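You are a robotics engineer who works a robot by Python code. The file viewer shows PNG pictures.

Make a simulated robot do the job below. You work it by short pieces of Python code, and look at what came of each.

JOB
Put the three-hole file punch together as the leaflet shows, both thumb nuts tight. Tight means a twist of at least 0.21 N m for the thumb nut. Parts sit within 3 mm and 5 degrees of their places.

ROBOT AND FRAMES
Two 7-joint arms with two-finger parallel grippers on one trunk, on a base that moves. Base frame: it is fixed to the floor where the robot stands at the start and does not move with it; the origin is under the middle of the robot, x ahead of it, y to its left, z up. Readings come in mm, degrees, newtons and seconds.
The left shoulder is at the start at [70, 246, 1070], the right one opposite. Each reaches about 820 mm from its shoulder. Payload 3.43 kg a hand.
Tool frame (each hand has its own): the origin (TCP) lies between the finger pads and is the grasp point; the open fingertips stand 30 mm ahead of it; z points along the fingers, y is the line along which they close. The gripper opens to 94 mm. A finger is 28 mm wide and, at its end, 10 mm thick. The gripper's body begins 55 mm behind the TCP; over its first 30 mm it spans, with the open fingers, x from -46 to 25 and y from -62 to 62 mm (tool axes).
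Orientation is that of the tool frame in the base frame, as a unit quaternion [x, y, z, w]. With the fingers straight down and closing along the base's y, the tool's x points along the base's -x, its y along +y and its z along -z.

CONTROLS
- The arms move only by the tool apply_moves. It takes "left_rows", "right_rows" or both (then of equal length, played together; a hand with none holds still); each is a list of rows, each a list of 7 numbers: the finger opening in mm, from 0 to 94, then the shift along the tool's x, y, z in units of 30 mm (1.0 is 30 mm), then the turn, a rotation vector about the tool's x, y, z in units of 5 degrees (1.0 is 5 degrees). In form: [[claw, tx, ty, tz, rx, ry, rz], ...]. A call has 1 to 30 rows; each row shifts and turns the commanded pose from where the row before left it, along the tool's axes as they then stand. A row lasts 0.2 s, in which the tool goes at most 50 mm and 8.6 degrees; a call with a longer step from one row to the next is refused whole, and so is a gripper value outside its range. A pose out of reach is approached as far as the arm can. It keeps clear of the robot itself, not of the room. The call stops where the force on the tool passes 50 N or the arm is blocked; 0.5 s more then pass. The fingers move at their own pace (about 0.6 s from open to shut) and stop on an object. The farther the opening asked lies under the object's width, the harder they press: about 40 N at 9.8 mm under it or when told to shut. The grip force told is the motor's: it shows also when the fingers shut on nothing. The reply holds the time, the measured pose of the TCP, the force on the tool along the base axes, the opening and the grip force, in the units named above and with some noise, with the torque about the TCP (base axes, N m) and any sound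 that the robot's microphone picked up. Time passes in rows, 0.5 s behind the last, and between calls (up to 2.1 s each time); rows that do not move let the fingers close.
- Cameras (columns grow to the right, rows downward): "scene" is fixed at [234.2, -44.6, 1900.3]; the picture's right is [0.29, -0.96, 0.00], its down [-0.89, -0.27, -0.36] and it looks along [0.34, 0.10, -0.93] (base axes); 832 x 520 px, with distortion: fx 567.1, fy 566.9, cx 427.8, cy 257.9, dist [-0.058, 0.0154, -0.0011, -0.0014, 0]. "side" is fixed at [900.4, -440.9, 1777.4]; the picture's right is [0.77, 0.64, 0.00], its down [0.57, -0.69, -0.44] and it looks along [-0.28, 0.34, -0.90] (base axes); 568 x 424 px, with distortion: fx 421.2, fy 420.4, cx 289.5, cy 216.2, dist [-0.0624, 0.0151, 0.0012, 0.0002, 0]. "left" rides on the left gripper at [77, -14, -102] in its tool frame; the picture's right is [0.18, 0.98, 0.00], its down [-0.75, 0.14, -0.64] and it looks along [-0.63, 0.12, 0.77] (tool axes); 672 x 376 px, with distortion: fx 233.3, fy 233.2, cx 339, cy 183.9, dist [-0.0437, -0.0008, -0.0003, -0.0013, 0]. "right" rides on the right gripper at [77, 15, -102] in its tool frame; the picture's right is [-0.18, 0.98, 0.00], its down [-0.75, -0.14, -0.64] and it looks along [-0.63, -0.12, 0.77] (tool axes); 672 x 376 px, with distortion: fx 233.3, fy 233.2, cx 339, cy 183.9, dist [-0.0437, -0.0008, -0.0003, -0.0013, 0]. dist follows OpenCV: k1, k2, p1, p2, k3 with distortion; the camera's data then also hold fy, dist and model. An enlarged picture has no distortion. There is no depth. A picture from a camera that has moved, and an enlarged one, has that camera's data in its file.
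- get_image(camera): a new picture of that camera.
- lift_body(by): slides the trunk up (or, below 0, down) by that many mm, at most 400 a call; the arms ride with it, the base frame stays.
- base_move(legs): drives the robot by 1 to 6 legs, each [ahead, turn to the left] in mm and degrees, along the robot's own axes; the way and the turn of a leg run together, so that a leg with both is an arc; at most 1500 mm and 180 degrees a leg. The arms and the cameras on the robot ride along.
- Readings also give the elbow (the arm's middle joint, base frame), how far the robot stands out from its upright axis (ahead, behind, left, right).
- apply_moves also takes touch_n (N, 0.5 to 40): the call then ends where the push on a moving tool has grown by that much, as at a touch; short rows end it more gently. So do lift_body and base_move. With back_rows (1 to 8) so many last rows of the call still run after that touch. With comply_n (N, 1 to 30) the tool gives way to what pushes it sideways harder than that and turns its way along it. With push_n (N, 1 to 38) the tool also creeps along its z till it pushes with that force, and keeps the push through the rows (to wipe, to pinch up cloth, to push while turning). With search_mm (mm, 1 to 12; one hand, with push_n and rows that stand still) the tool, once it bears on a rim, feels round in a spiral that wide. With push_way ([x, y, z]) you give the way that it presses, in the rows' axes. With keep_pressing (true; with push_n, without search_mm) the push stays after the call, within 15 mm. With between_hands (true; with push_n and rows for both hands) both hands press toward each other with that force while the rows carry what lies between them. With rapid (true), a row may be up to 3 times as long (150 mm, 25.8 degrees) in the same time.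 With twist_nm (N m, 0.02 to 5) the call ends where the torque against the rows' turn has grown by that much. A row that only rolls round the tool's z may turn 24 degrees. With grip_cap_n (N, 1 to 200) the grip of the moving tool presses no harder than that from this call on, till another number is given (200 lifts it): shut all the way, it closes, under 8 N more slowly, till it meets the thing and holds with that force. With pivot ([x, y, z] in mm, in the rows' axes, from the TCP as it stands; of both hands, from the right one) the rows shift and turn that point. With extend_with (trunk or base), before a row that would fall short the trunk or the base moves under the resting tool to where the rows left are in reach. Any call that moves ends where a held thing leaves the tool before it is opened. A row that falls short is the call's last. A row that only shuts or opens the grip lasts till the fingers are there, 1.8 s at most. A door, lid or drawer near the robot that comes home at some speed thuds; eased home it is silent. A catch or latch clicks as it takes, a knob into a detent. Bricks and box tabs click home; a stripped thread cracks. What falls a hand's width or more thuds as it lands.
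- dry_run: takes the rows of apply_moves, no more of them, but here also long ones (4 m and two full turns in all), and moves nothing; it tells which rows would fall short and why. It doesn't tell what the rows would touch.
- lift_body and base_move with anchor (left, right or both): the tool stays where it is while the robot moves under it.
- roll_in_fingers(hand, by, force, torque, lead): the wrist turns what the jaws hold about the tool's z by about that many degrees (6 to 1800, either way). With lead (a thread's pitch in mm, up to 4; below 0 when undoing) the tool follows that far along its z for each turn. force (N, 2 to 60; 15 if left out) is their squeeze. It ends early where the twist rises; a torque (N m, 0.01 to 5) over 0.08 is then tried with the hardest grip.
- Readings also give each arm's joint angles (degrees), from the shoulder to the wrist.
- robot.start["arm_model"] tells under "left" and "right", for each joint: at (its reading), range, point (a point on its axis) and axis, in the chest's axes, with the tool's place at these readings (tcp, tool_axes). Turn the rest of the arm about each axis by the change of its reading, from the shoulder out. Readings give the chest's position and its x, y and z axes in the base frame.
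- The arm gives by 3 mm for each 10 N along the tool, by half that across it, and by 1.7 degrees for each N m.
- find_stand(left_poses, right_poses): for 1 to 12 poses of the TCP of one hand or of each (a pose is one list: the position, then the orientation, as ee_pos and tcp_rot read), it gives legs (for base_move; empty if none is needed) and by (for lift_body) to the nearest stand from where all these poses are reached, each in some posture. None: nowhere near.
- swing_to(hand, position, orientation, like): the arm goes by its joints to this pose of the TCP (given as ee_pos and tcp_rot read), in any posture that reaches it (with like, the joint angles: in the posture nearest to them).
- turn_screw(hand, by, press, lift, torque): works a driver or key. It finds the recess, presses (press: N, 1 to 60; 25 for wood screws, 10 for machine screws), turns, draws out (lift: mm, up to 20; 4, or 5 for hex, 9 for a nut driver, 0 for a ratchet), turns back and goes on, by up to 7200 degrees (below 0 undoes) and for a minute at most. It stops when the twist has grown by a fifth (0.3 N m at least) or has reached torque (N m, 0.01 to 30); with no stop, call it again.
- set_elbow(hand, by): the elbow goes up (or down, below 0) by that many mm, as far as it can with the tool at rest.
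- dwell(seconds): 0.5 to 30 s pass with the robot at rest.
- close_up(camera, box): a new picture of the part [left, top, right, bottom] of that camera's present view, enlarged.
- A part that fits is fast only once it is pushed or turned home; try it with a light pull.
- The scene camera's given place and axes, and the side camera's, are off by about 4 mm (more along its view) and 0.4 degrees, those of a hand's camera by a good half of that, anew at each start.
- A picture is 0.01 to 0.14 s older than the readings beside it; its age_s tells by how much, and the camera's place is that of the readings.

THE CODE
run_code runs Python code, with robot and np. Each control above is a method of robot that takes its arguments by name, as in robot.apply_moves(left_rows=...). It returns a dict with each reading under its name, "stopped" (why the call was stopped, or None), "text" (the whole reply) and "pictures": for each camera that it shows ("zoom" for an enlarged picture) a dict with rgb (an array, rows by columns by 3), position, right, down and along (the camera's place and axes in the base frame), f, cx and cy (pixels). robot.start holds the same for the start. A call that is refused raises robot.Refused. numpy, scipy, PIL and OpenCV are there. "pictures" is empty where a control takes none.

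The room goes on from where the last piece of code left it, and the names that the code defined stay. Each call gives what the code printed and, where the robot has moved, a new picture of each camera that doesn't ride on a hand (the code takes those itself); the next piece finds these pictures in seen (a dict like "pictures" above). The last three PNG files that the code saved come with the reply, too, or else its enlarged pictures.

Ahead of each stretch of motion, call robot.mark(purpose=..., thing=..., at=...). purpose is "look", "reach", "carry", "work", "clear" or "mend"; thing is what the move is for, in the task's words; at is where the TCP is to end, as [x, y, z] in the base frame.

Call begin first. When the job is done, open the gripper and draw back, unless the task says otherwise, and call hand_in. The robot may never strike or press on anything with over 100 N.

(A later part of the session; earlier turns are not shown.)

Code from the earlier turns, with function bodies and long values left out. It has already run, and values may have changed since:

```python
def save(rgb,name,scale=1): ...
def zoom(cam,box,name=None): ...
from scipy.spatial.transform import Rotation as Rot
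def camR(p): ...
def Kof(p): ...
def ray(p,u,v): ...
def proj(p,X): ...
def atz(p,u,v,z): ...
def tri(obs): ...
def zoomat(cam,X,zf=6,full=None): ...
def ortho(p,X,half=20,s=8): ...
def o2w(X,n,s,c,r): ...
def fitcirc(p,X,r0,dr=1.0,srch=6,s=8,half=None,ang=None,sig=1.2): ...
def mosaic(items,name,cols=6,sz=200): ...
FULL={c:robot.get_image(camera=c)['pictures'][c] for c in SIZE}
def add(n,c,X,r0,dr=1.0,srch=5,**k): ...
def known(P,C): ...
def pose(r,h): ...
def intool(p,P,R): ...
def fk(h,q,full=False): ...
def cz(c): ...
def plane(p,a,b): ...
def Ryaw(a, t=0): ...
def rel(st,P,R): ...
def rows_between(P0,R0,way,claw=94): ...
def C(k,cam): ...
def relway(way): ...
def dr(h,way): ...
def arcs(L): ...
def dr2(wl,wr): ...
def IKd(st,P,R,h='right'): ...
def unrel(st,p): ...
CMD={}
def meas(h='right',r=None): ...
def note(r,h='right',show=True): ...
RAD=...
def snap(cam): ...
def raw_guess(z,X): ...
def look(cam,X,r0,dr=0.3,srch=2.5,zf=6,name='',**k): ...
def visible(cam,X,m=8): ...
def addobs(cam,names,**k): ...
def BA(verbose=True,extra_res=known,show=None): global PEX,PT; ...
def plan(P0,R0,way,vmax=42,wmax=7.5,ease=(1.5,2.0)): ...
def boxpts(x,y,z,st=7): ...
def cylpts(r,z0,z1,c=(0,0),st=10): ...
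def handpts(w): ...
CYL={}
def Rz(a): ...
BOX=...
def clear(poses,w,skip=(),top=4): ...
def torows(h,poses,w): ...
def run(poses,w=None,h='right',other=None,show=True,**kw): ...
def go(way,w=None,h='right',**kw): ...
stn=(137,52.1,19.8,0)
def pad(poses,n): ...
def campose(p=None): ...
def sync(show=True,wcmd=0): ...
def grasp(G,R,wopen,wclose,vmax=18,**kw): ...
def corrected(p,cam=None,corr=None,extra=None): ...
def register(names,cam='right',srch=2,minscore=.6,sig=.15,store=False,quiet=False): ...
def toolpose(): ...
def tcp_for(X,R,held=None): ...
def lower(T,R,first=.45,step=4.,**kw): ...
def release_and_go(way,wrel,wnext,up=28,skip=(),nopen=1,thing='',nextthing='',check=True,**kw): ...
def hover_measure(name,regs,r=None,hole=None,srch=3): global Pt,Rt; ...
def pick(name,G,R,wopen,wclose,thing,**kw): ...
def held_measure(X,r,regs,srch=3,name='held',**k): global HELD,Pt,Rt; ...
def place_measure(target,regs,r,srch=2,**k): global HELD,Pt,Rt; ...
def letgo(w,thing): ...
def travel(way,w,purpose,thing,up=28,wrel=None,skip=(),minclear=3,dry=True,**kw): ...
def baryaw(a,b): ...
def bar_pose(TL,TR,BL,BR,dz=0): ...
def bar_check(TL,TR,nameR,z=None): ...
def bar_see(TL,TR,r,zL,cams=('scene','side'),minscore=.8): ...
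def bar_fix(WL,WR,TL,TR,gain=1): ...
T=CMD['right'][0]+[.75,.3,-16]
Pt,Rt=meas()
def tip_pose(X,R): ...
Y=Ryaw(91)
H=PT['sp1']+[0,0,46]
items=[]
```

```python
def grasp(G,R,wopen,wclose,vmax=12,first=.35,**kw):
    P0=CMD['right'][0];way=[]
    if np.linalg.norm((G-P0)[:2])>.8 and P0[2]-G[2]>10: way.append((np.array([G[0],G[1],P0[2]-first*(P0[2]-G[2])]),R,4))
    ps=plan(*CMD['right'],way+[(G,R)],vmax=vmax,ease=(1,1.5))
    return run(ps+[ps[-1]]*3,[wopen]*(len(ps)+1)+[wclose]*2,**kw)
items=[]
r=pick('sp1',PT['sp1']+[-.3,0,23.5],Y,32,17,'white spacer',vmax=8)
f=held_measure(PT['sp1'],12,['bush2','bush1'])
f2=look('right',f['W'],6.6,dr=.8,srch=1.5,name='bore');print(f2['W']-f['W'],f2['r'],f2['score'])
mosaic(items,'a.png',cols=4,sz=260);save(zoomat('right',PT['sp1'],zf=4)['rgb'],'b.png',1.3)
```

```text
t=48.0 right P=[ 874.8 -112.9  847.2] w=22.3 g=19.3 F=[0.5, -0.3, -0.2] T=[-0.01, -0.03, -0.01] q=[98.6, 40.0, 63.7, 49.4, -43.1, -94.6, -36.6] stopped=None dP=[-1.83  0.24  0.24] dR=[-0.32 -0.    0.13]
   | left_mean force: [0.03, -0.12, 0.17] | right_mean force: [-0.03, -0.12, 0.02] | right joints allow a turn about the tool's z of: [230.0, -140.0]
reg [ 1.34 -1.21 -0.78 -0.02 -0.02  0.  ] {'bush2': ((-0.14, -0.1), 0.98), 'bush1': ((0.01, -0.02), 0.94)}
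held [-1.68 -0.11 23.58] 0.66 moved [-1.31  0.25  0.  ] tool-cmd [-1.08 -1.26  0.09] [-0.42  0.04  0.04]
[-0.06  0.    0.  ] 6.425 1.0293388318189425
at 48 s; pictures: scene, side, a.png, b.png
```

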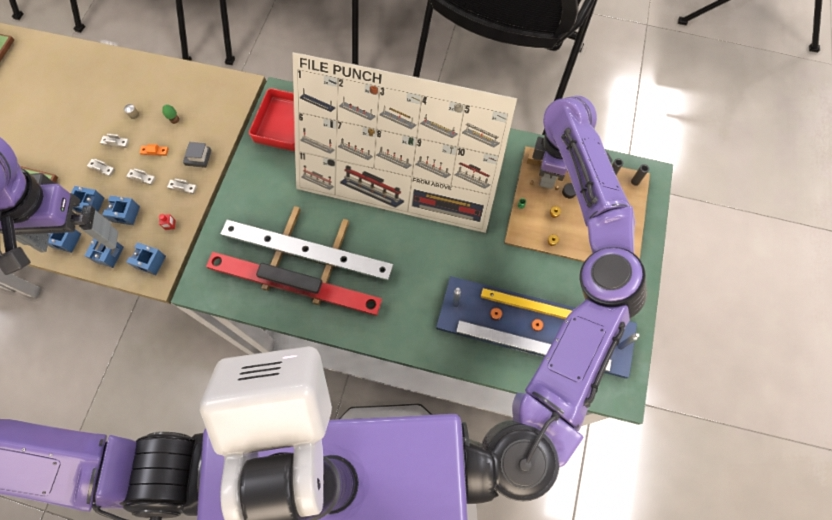

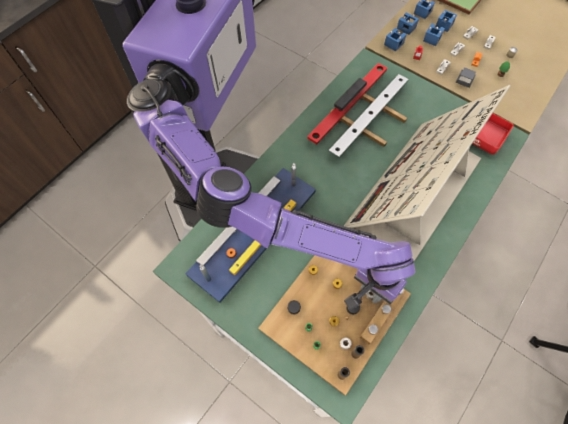

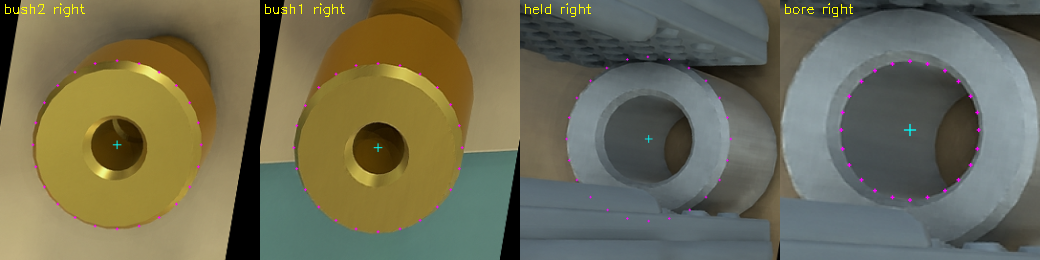

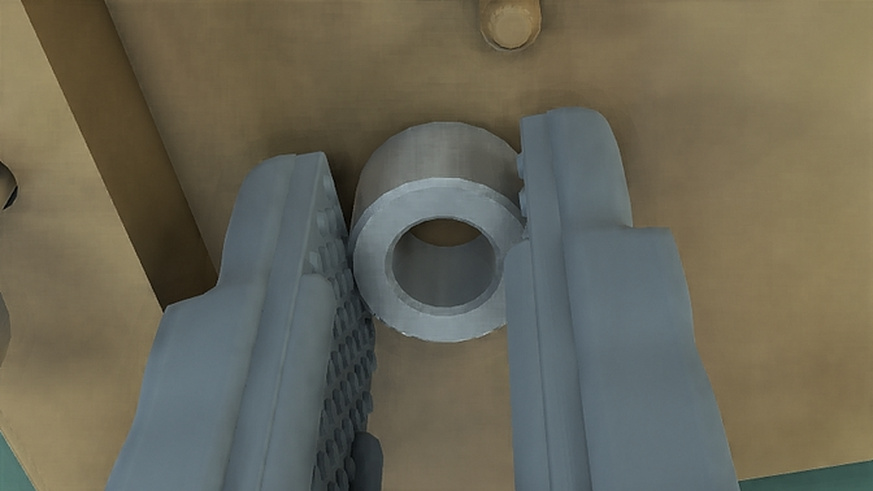

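```python
def map_fixed(name,X,r,srch=2,cams=('scene','side'),minscore=.6,keepz=False):
    fs=[look(c,X,r,dr=0,srch=srch,name=name) for c in cams];fs=[f for f in fs if f['score']>minscore]
    if len(fs)==2 and not keepz: W,e=tri([(corrected(f['p']),*f['uv']) for f in fs])
    elif fs: W,e=np.mean([f['W'] for f in fs],0),None
    else: print(name,'unseen');return None
    print(name,W,'d',W-X,e,[(f['cam'],round(f['score'],2)) for f in fs]);PT[name]=W;RAD[name]=r;return W
snap('scene');snap('side');items=[]
for n in 'LMR': map_fixed('die'+n,PT['rec'+n]+[0,0,7],3.2)
for n in 'LR': map_fixed('yp'+n,PT['pin'+n]+[0,0,2],3.3)
for n in 'LR': map_fixed('chk'+n,PT['post'+n],3)
mosaic(items,'c.png',cols=7,sz=160)
del CYL['sp1']
Hh=tcp_for(PT['postL']+[0,0,15.2+28],Y)
r=travel([(np.array([740,-105,950]),Y,80),(Hh+[25,-10,22],Y,25),(Hh+[0,0,12],Y,6),(Hh,Y)],17,'carry','white spacer',up=55,ease=(1.5,3.5))
items=[];f,h=place_measure(PT['postL'],['postL','dieL','ypL'],6.42)
mosaic(items,'a.png',cols=6,sz=200);save(FULL['right']['rgb'],'b.png',1.6)
```

```text
dieL [551.77 -82.68 825.26] d [0.84 0.31 0.  ] None [('scene', np.float64(1.17))]
dieM [ 553.08 -165.31  825.26] d [-0.38  0.69  0.  ] None [('scene', np.float64(1.24))]
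dieR [ 555.37 -248.28  825.3 ] d [-0.69  0.66  0.  ] None [('side', np.float64(1.11))]
ypL [584.73 -64.62 831.22] d [0.36 0.32 0.14] [0. 0.] [('scene', np.float64(1.28)), ('side', np.float64(1.13))]
ypR [ 590.94 -264.4   831.07] d [0.28 0.38 0.  ] None [('side', np.float64(1.32))]
chkL [548.39  -1.   916.15] d [0.03 0.01 0.25] [0.02 0.02] [('scene', np.float64(1.12)), ('side', np.float64(0.99))]
chkR [ 558.66 -330.92  915.98] d [ 0.02 -0.07  0.12] [0.01 0.01] [('scene', np.float64(1.37)), ('side', np.float64(0.87))]
13 rows [('pin2', 12.5, 0), ('block', 13.8, 0), ('peg2', 15.9, 0), ('pin1', 16.5, 0)]
t=51.2 right P=[546.9  -2.2 982.1] w=22.3 g=19.4 F=[0.5, 0.0, 0.4] T=[-0.02, 0.0, -0.01] q=[135.2, 59.1, 62.5, 130.1, -32.9, -103.7, 26.0] stopped=None dP=[-1.38  0.49 -0.58] dR=[ 0.08 -0.24 -0.19]
   | right joints allow a turn about the tool's z of: [170.0, -240.0]
reg [ 1.02 -0.94 -0.01 -0.03 -0.03 -0.01] {'postL': ((-0.01, -0.01), 1.57), 'ypL': ((-0.03, -0.01), 1.35)}
held [-1.81 -0.05 23.58] was [-1.68 -0.11 23.58] 0.85 offset [-0.5   0.46 43.53] tool-cmd [-0.48  0.3   0.32] [ 0.07 -0.08 -0.08]
at 51 s; pictures: scene, side, c.png, a.png, b.png
```

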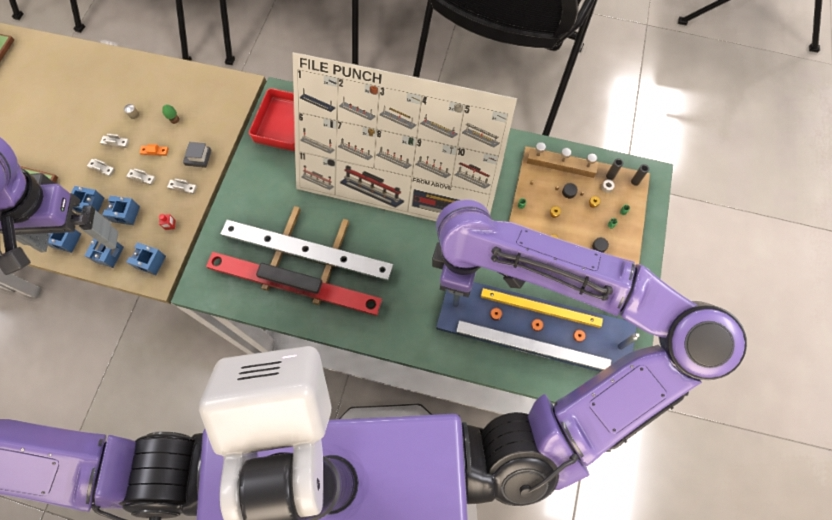

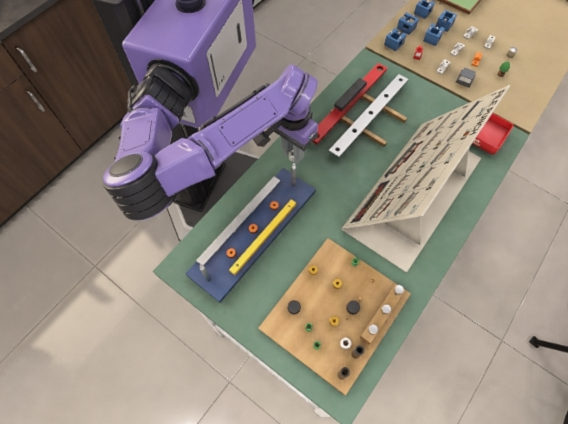

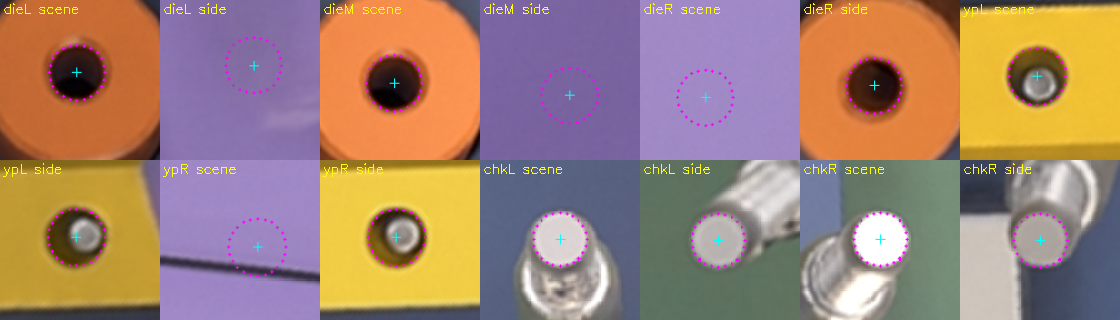

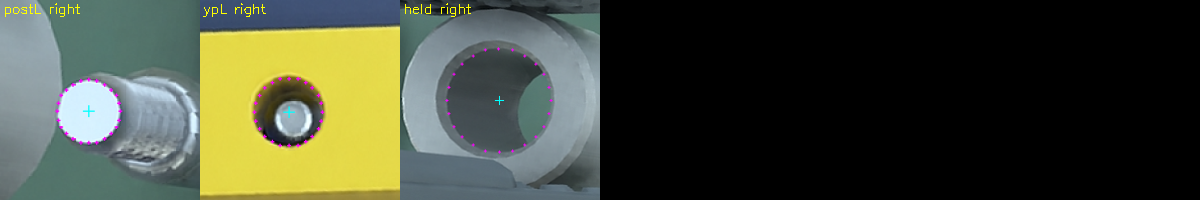

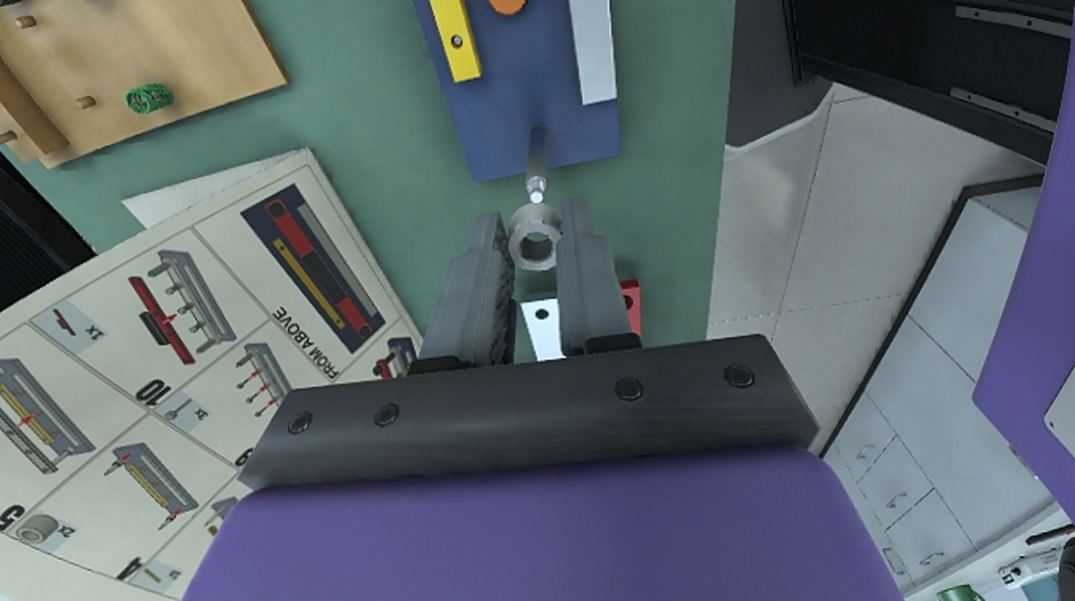

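```python
HELD=h;T=tcp_for(PT['postL'],Y);T[2]=PT['postL'][2]-55+2.5
robot.mark(purpose='carry',thing='white spacer',at=list(map(float,T)))
r=lower(T,Y,first=.12,step=9,touch_n=8)
items=[];f,h=place_measure(PT['postL'],['ypL'],6.42)
save(FULL['right']['rgb'],'b.png',1.6);save(zoomat('right',PT['postL']-[0,0,80],zf=4)['rgb'],'c.png',1.3)
```

```text
t=56.5 right P=[546.4  -0.7 863.2] w=22.2 g=19.0 F=[-2.8, -3.8, 1.3] T=[-0.1, 0.07, 0.02] q=[118.6, 58.8, 57.1, 133.1, -58.5, -88.9, 24.3] stopped=None dP=[-1.94  2.12 -0.2 ] dR=[-0.16  0.16 -0.03]
   | right joints allow a turn about the tool's z of: [250.0, -200.0]
reg [ 1.49 -1.18  0.25 -0.02 -0.02 -0.01] {'ypL': ((-0.05, -0.02), 1.2)}
held [-0.17  0.98 23.58] was [-1.81 -0.05 23.58] 0.61 offset [ -0.95  -0.92 -74.38] tool-cmd [0.04 0.79 1.7 ] [-0.12 -0.03 -0.02]
at 57 s; pictures: scene, side, b.png, c.png
```

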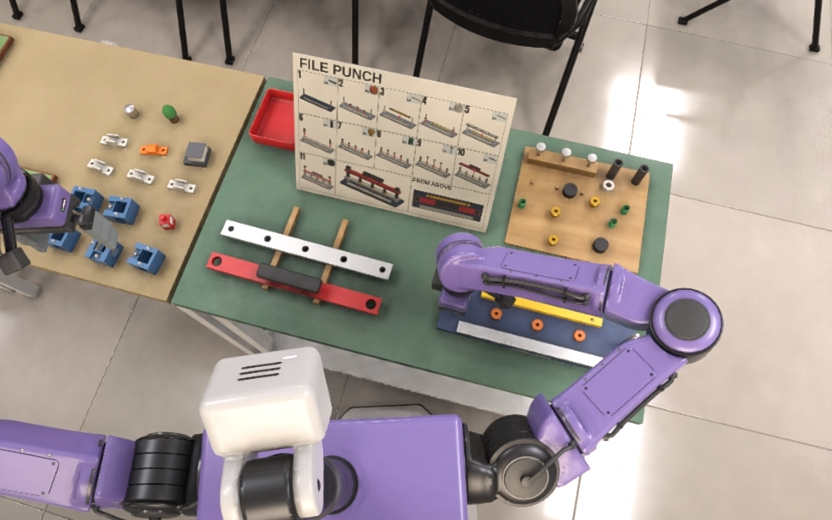

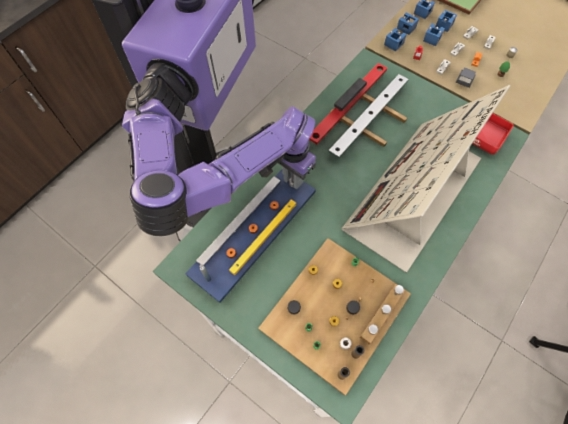

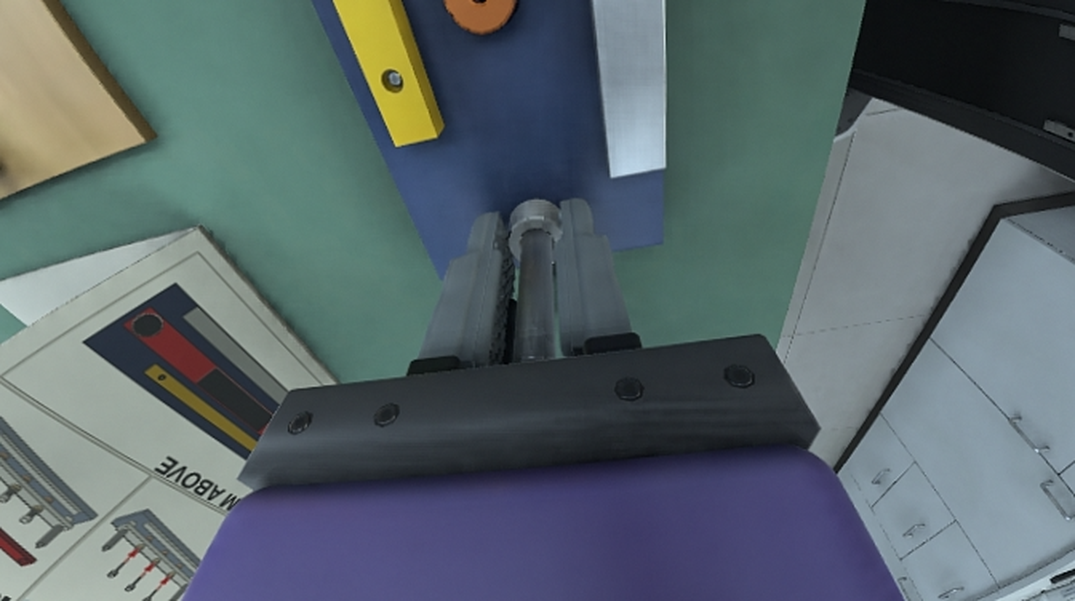

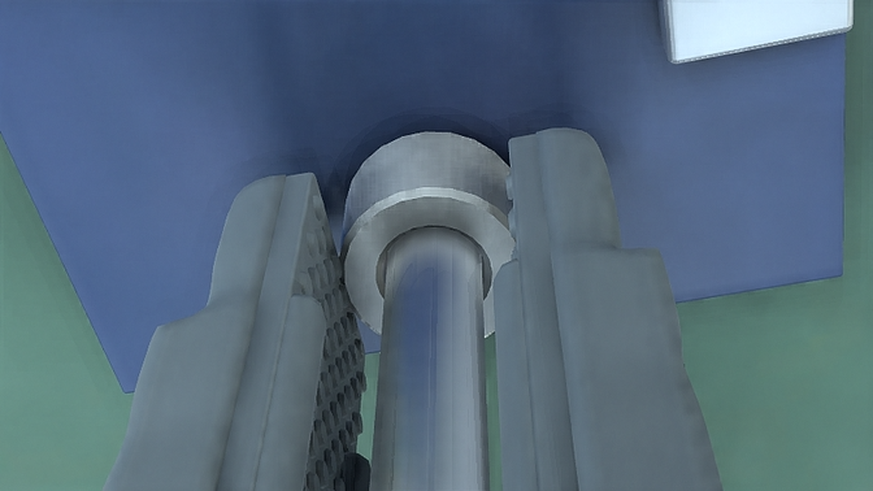

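```python
letgo(34,'white spacer')
CMD['right']=(CMD['right'][0]+[.4,.5,0],CMD['right'][1])
Y=Ryaw(-6,8);G2=tip_pose(PT['sp2']+[0,0,-6.5],Y);H=G2+[0,0,24]
r=travel([(np.array([552,-55,915]),Ryaw(86),30),(H+[-25,4,32],Y,25),(H+[0,0,10],Y,5),(H,Y)],32,'reach','second white spacer',up=22,wrel=34,skip=['base'],ease=(1.5,3),wmax=8.3)
items=[];f=hover_measure('sp2',['sp2','bush3','nut1','pin3','bush2','sl1'])
mosaic(items,'a.png',cols=7,sz=180);save(FULL['right']['rgb'],'b.png',1.6)
```

```text
t=57.9 right P=[546.5  -0.7 863. ] w=34.0 g=0.1 F=[-0.9, -0.4, 0.1] T=[-0.01, 0.0, 0.02] q=[118.7, 59.1, 57.0, 133.3, -58.8, -88.8, 24.3] stopped=None dP=[-1.88  1.33 -2.1 ] dR=[ 0.03  0.11 -0.01]
   | left_mean force: [0.45, 0.11, 0.22] | right_mean force: [-0.58, -0.69, 0.1] | right joints allow a turn about the tool's z of: [250.0, -200.0]
16 rows [('postL', 10.3, 0), ('sl1', 13.7, 15), ('block', 15.1, 15), ('pin3', 15.4, 15)]
t=61.8 right P=[ 892.9 -243.5  867.7] w=31.3 g=0.1 F=[-0.7, 0.2, -0.5] T=[-0.01, 0.0, -0.03] q=[107.1, 52.4, 52.4, 52.0, -45.1, -83.7, 44.4] stopped=None dP=[-0.55 -0.65 -2.98] dR=[ 0.54  0.05 -0.05]
   | right joints allow a turn about the tool's z of: [150.0, -220.0]
reg [ 1.21 -0.77 -1.   -0.02 -0.01 -0.  ] {'sp2': ((0.14, 0.05), 0.99), 'bush3': ((-0.13, -0.08), 0.85), 'nut1': ((-0.08, 0.27), 0.74), 'pin3': ((-0.02, -0.25), 0.97), 'sl1': ((0.04, 0.03), 0.66)}
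sp2 d [-0.19 -0.09  0.  ] 0.95 tool [ 892.5  -244.45  868.28] cmd [ 893.45 -242.85  870.68]
at 62 s; pictures: scene, side, a.png, b.png
```

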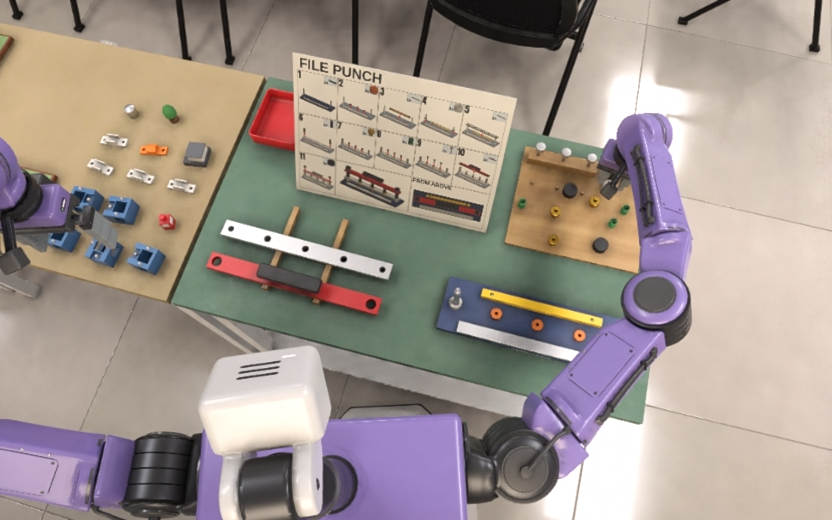

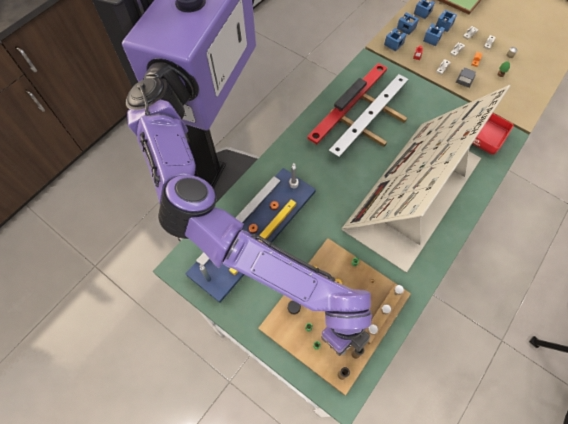

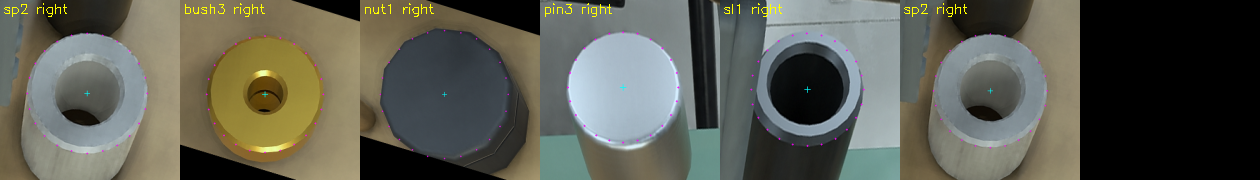

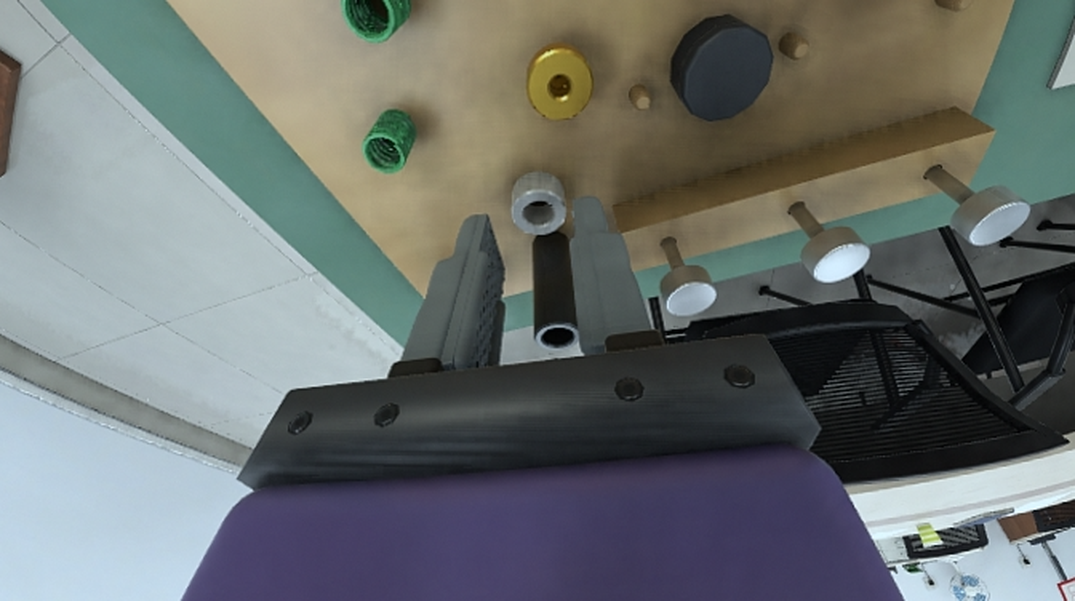

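```python
def upright(yaw,lean):
    "hand orientation near Ryaw(yaw,lean) that sets the held part's axis AX vertical"
    R=Ryaw(yaw,lean);a=R.apply(AX);w=np.cross(a,[0,0,1.]);return Rot.from_rotvec(w/np.linalg.norm(w)*np.arcsin(np.linalg.norm(w)))*R
CYL['spL']=(PT['postL']*[1,1,0]+[0,0,834.3],12)
items=[]
r=pick('sp2',G2,Y,32,17,'second white spacer',vmax=8)
f=held_measure(PT['sp2'],6.42,['bush3','nut1','pin3'])
AX=Rt.inv().apply([0,0,1.]);AX[1]=0;print(AX)
assert 21<r['right_width']<24 and f['score']>.7
del CYL['sp2']
Y=upright(-6,8);Hh=tcp_for(PT['postR']+[0,0,15.2+24],Y)
r=travel([(Pt+[-45,-6,70],Y,50),(Hh+[45,12,22],Y,40),(Hh+[0,0,12],Y,6),(Hh,Y)],17,'carry','second white spacer',up=30,ease=(1.5,3.5))
f,h=place_measure(PT['postR'],['postR','dieR','ypR','dieM'],6.42)
mosaic(items,'a.png',cols=6,sz=200);save(FULL['right']['rgb'],'b.png',1.6)
```

```text
t=63.6 right P=[ 893.1 -239.6  846.9] w=22.7 g=21.4 F=[0.9, -0.1, 0.5] T=[-0.02, -0.01, -0.01] q=[104.8, 51.6, 51.6, 51.7, -45.9, -80.2, 43.6] stopped=None dP=[-0.35  3.25  0.22] dR=[-0.16 -0.26 -0.1 ]
   | left_mean force: [-0.01, -0.06, -0.32] | right_mean force: [-0.12, -0.02, 0.78] | right joints allow a turn about the tool's z of: [160.0, -220.0]
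  weak pin3 0.41
reg [ 0.91 -1.22 -0.02 -0.02 -0.01 -0.02] {'bush3': ((0.01, -0.03), 0.83), 'nut1': ((-0.08, 0.11), 0.63)}
held [-1.48 -0.02 23.94] 0.7 moved [0.12 1.06 0.  ] tool-cmd [-0.62  1.18  0.26] [-0.05 -0.31 -0.04]
[-0.14  0.   -0.99]
Traceback (most recent call last):
  File "code53", line 10, in <module>
    assert 21<r['right_width']<24 and f['score']>.7
           ^^^^^^^^^^^^^^^^^^^^^^^^^^^^^^^^^^^^^^^^
AssertionError
at 64 s; pictures: scene, side, 531_zoom.png, 532_zoom.png, 533_zoom.png
```

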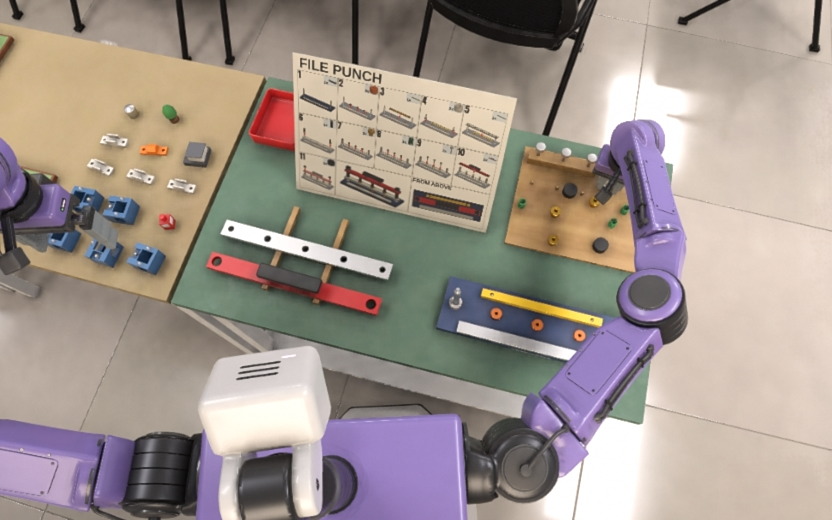

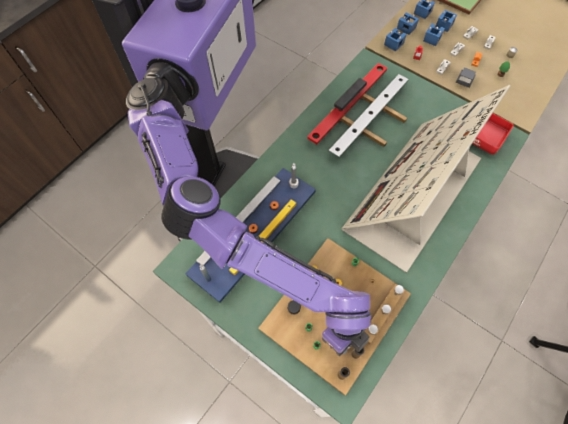

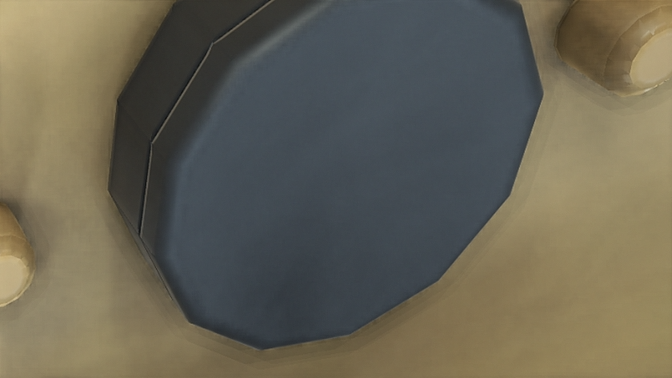

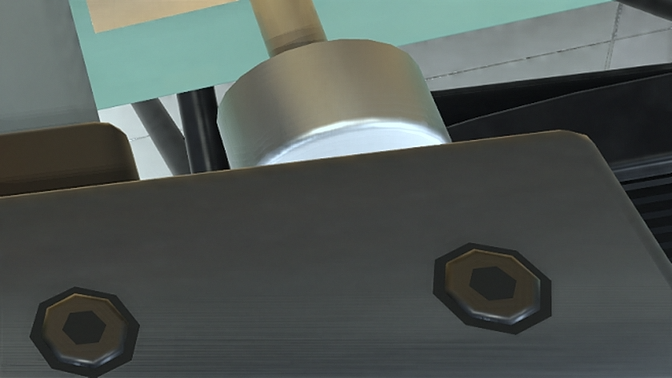

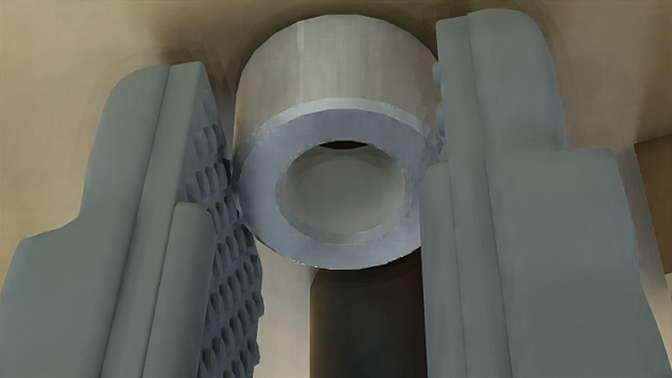

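```python
del CYL['sp2']
Y=upright(-6,8);Hh=tcp_for(PT['postR']+[0,0,15.2+24],Y)
r=travel([(Pt+[-45,-6,70],Y,50),(Hh+[45,12,22],Y,40),(Hh+[0,0,12],Y,6),(Hh,Y)],17,'carry','second white spacer',up=30,ease=(1.5,3.5))
f,h=place_measure(PT['postR'],['postR','dieR','ypR','dieM'],6.42)
mosaic(items,'a.png',cols=6,sz=200);save(FULL['right']['rgb'],'b.png',1.6)
```

```text
13 rows [('sl1', 10.6, 0), ('block', 11.1, 0), ('pin3', 19.8, 0), ('board', 21.4, 0)]
t=66.7 right P=[ 553.4 -329.2  978.7] w=22.6 g=21.9 F=[0.0, -0.7, -0.5] T=[-0.01, 0.03, -0.02] q=[116.9, 125.0, 91.5, 132.0, -33.5, -143.9, 88.7] stopped=None dP=[-0.34  1.11  0.17] dR=[-0.24  0.17 -0.11]
   | right joints allow a turn about the tool's z of: [130.0, -270.0]
reg [ 0.14 -0.77 -0.37 -0.03  0.01 -0.03] {'postR': ((-0.07, 0.09), 1.1), 'dieR': ((0.14, -0.28), 1.52), 'ypR': ((0.04, 0.01), 1.18), 'dieM': ((-0.14, 0.09), 1.52)}
held [-1.33 -0.13 23.92] was [-1.48 -0.02 23.94] 0.97 offset [ 0.21  0.2  39.68] tool-cmd [0.41 0.32 0.49] [-0.04  0.11 -0.13]
at 67 s; pictures: scene, side, a.png, b.png
```

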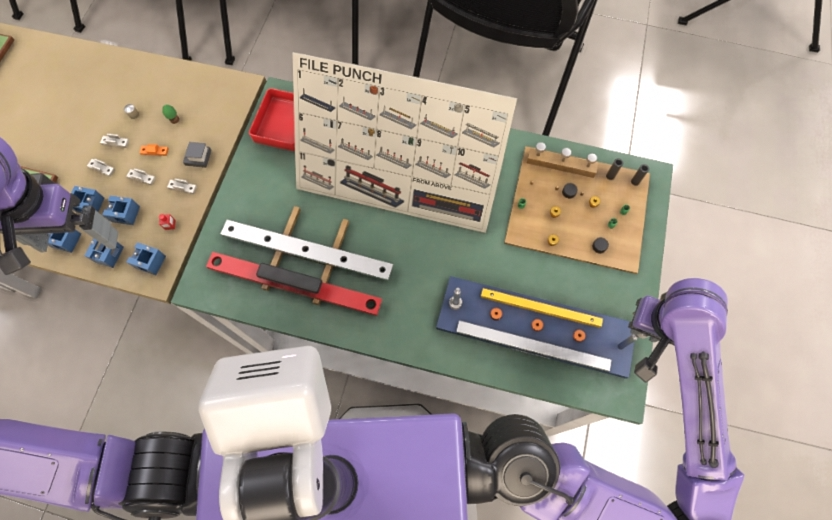

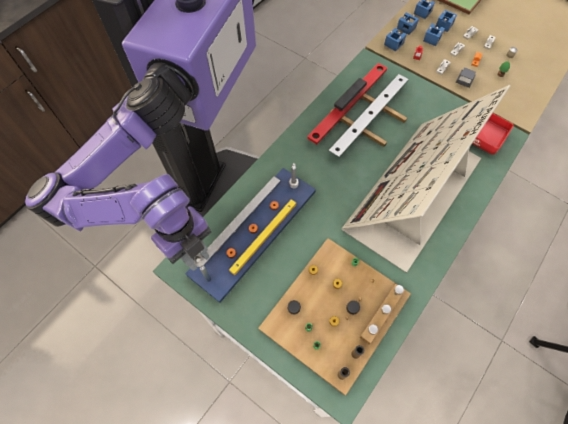

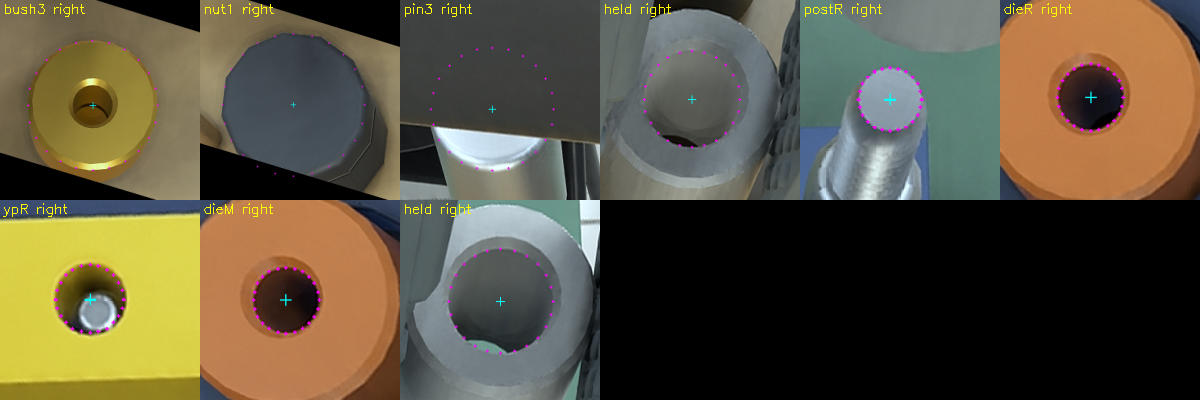

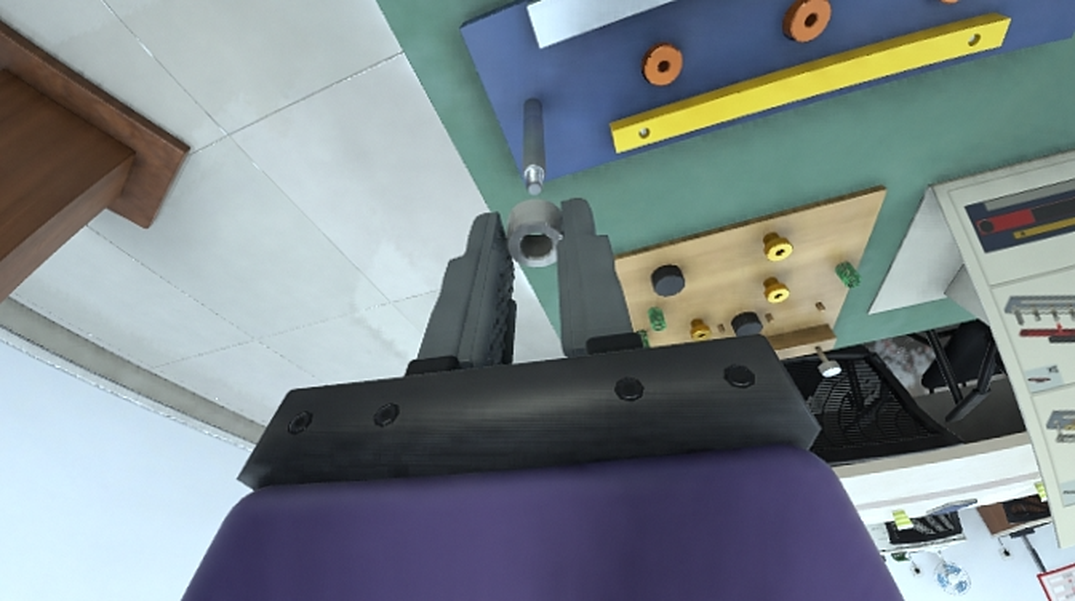

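```python
HELD=h;T=tcp_for(PT['postR']-[0,0,77],Y)
print(robot.dry_run(right_rows=torows('right',[(T,Y)],17))['text'])
robot.mark(purpose='carry',thing='second white spacer',at=list(map(float,T)))
r=lower(T,Y,first=.12,step=9,touch_n=8)
snap('right');items=[];register(['dieR','ypR','dieM']);Pt,Rt=toolpose();print(Pt-T)
save(FULL['right']['rgb'],'b.png',1.6)
```

```text
every row is in reach
t=72.0 right P=[ 554.3 -329.5  862.6] w=22.6 g=21.9 F=[3.1, 0.2, 0.7] T=[0.01, -0.09, 0.02] q=[128.1, 138.0, 65.4, 135.1, -64.8, -130.1, 71.6] stopped=None dP=[0.4  0.72 0.27] dR=[-0.13  0.05 -0.1 ]
   | right joints allow a turn about the tool's z of: [110.0, -260.0]
reg [ 0.84 -0.01 -1.66 -0.05 -0.01 -0.02] {'dieR': ((0.08, -0.23), 1.6), 'ypR': ((0.05, 0.19), 0.99), 'dieM': ((-0.14, 0.0), 1.56)}
[-0.14  0.13  0.77]
at 72 s; pictures: scene, side, b.png
```

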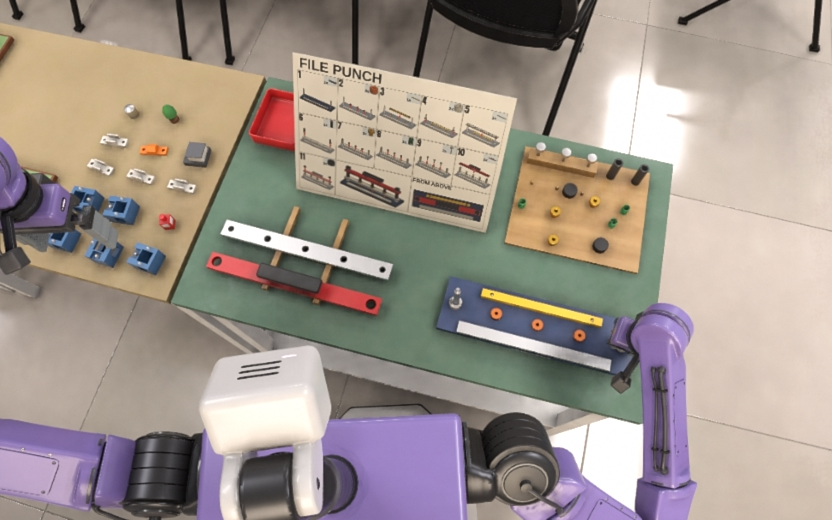

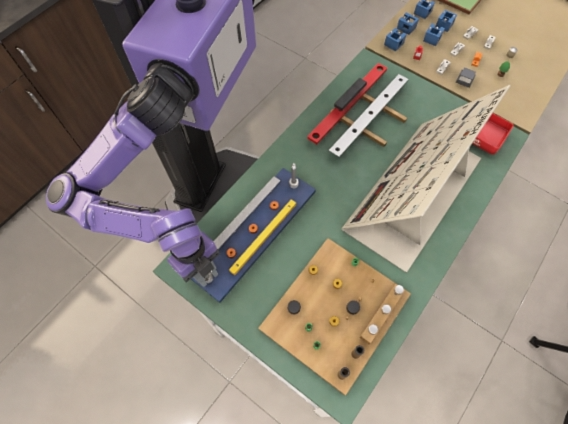

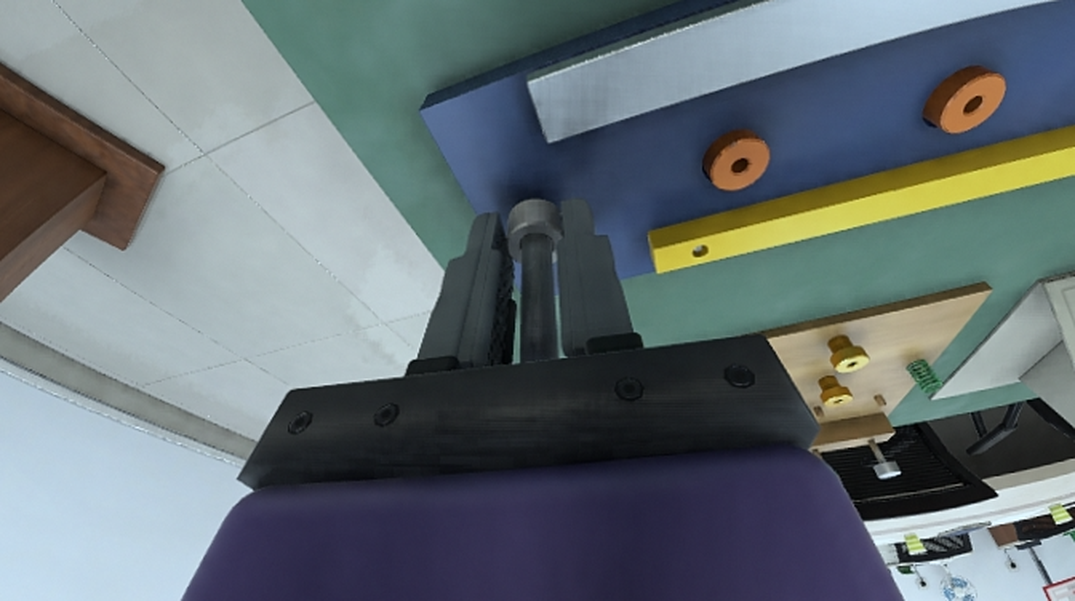

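```python
CMD['right']=(Pt,Rt);letgo(34,'second white spacer');CYL['spR']=(PT['postR']*[1,1,0]+[0,0,834.3],12)
WC=(PT['whL']+PT['whR'])/2;yy=baryaw('whL','whR');print(WC,yy)
snap('scene');z=zoomat('scene',WC,zf=6,full=corrected(FULL['scene']));o=ortho(corrected(z),WC,40,8);save(o,'c.png')
H=WC+[0,0,50];Y=Ryaw(yy)
r=travel([(np.array([603,-322,915]),Ryaw(0,5),35),(np.array([615,20,915]),Ryaw(62),80),(H+[0,-22,30],Y,25),(H+[0,0,10],Y,5),(H,Y)],44,'reach','white guide plate',up=26,wrel=34,skip=['base'],ease=(1.5,3))
snap('right');items=[];register(['wh2','wh1','whL']);Pt,Rt=toolpose();print(Pt-CMD['right'][0],(Rt*CMD['right'][1].inv()).as_rotvec(degrees=True));CMD['right']=(Pt,Rt)
mosaic(items,'a.png',cols=6,sz=200);save(FULL['right']['rgb'],'b.png',1.6)
```

```text
t=72.5 right P=[ 552.6 -329.8  863.9] w=33.9 g=0.1 F=[0.1, 0.7, 0.2] T=[-0.03, -0.02, 0.03] q=[128.1, 138.2, 65.4, 135.2, -64.9, -130.1, 71.5] stopped=None dP=[-1.16  0.29  0.79] dR=[-0.11  0.12 -0.04]
   | left_mean force: [-0.07, 0.05, 0.05] | right_mean force: [0.95, -0.07, 0.48] | right joints allow a turn about the tool's z of: [110.0, -260.0]
[569.97 324.05 826.31] 91.05728573246819
20 rows [('postR', 10.7, 1), ('spR', 16.1, 0), ('postL', 20.1, 9), ('white', 21.2, 19)]
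t=77.1 right P=[566.7 325.5 876.1] w=43.7 g=0.1 F=[-0.2, -0.5, 0.1] T=[-0.01, 0.01, -0.01] q=[101.5, -6.5, 73.3, 65.3, -43.3, -94.6, 25.2] stopped=None dP=[-3.27  1.45 -0.21] dR=[-0.16 -0.    0.4 ]
   | right joints allow a turn about the tool's z of: [160.0, -220.0]
  weak whL 0.15
reg [-0.11 -2.01 -0.18 -0.02  0.   -0.  ] {'wh2': ((0.0, -0.08), 1.57), 'wh1': ((-0.0, 0.04), 0.86)}
[-1.9   0.78 -0.66] [-0.17  0.13  0.32]
at 77 s; pictures: scene, side, c.png, a.png, b.png
```

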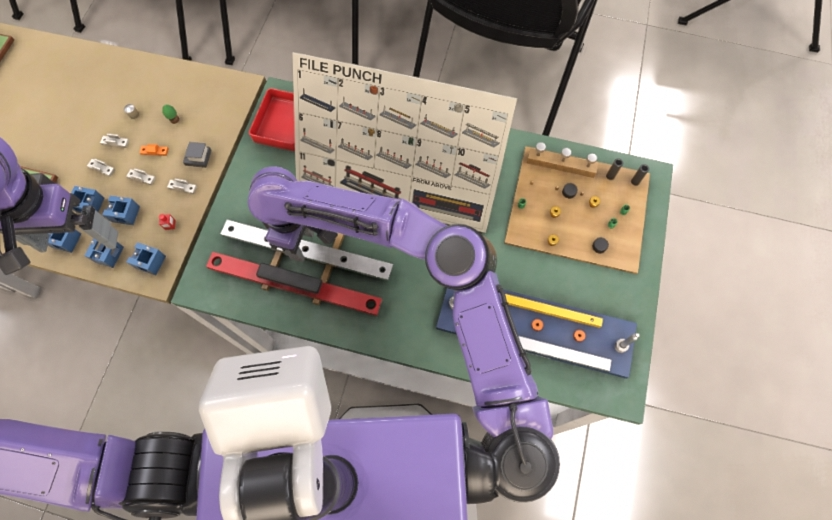

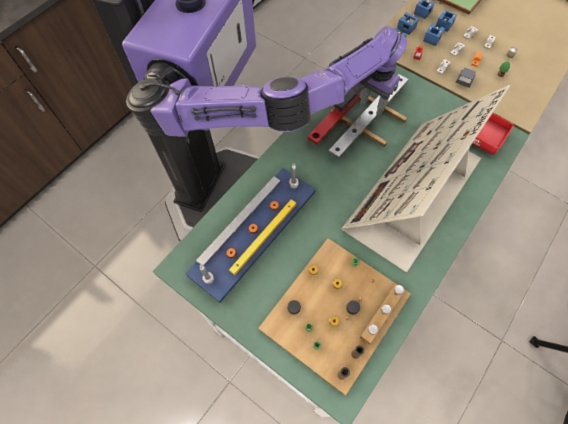

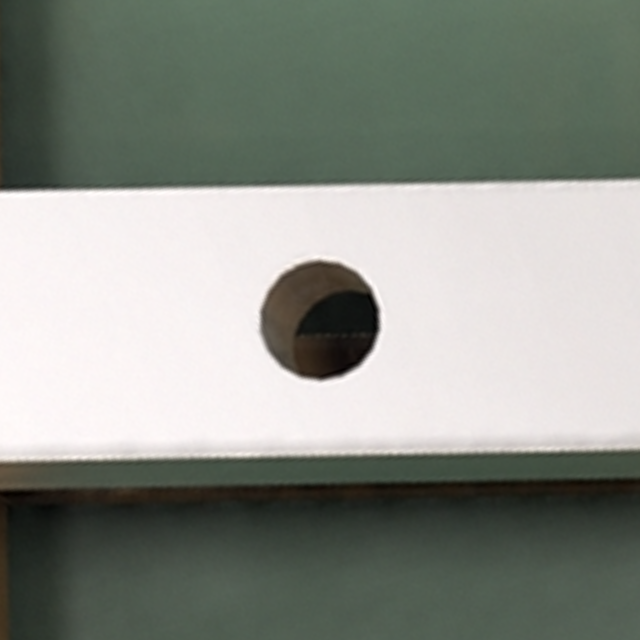

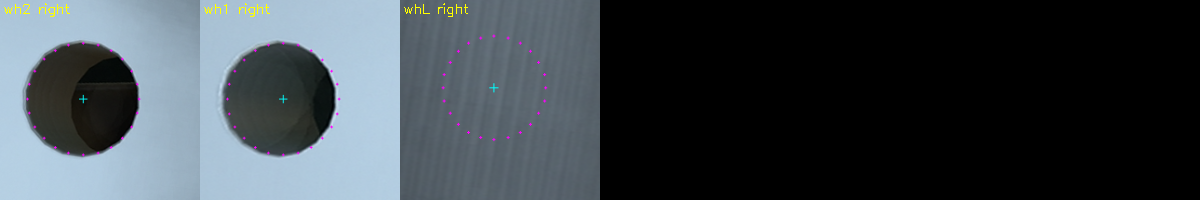

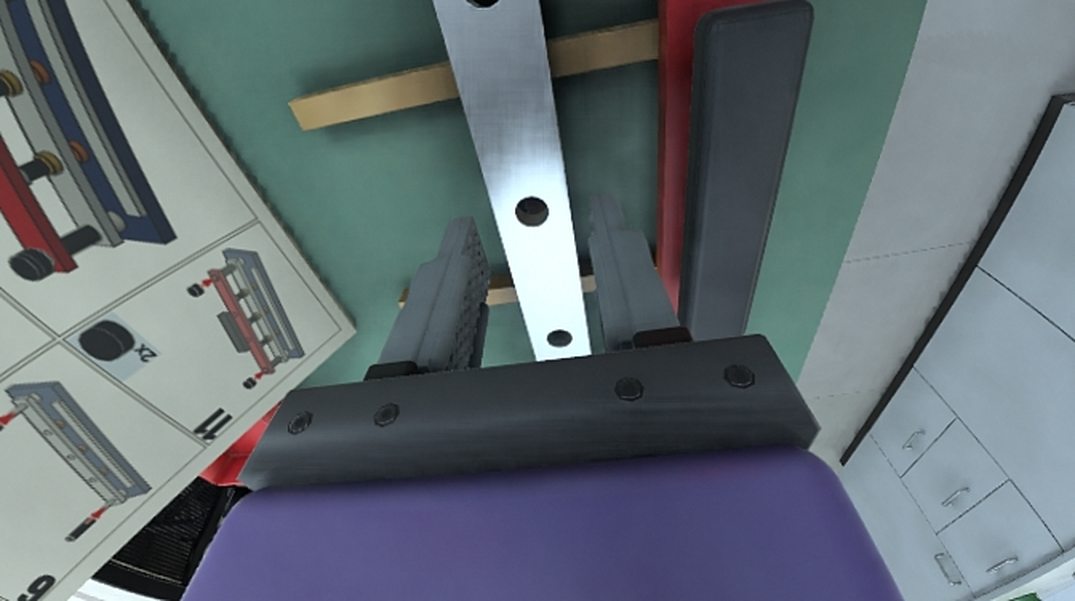

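```python
G=WC+[0,0,19.5];print(clear([(G,Y)],44,skip=['white']))
r=pick('white',G,Y,44,22,'white guide plate',vmax=10)
snap('right');snap('scene');snap('side');items=[]
W={}
for n in('whL','whR'):
    fs=[look(c,PT[n],6.35,dr=0,srch=2.5,name=n) for c in('scene','side')];print(n,[(f['W']-PT[n],round(f['score'],2)) for f in fs]);W[n]=np.mean([f['W'] for f in fs if f['score']>.9],0)
PT['wh2']=PT['wh2']+(W['whL']+W['whR'])/2-WC
register(['wh2']);Pt,Rt=toolpose();print(Pt-CMD['right'][0],(Rt*CMD['right'][1].inv()).as_rotvec(degrees=True));CMD['right']=(Pt,Rt)
BL=Rt.inv().apply(W['whL']-Pt);BR=Rt.inv().apply(W['whR']-Pt);print(BL,BR)
mosaic(items,'a.png',cols=6,sz=200);save(FULL['right']['rgb'],'b.png',1.6)
```

```text
[('table', 14.3, 0), ('red', 21.5, 0), ('handle', 23.0, 0), ('leaflet', 97.6, 0)]
t=79.1 right P=[569.2 324.5 845.1] w=33.7 g=40.2 F=[0.1, -0.9, -0.2] T=[0.02, -0.02, -0.02] q=[97.7, -6.2, 72.6, 65.2, -47.7, -91.5, 24.5] stopped=None dP=[-0.77  0.45 -0.71] dR=[ 0.24  0.25 -0.08]
   | left_mean force: [-0.15, 0.04, -0.17] | right_mean force: [-0.38, -0.26, -0.08] | right joints allow a turn about the tool's z of: [170.0, -210.0]
whL [(array([0.41, 0.12, 0.  ]), np.float64(1.4)), (array([0.44, 0.16, 0.  ]), np.float64(1.22))]
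whR [(array([0.53, 0.12, 0.  ]), np.float64(1.4)), (array([0.53, 0.16, 0.  ]), np.float64(1.14))]
reg [ 0.7  -1.62 -0.57 -0.03 -0.01 -0.01] {'wh2': ((-0.03, -0.04), 1.49)}
[ 0.57 -0.57 -0.21] [ 0.31  0.21 -0.12]
[-165.6     0.42   20.22] [164.39  -0.39  18.38]
at 79 s; pictures: scene, side, a.png, b.png
```

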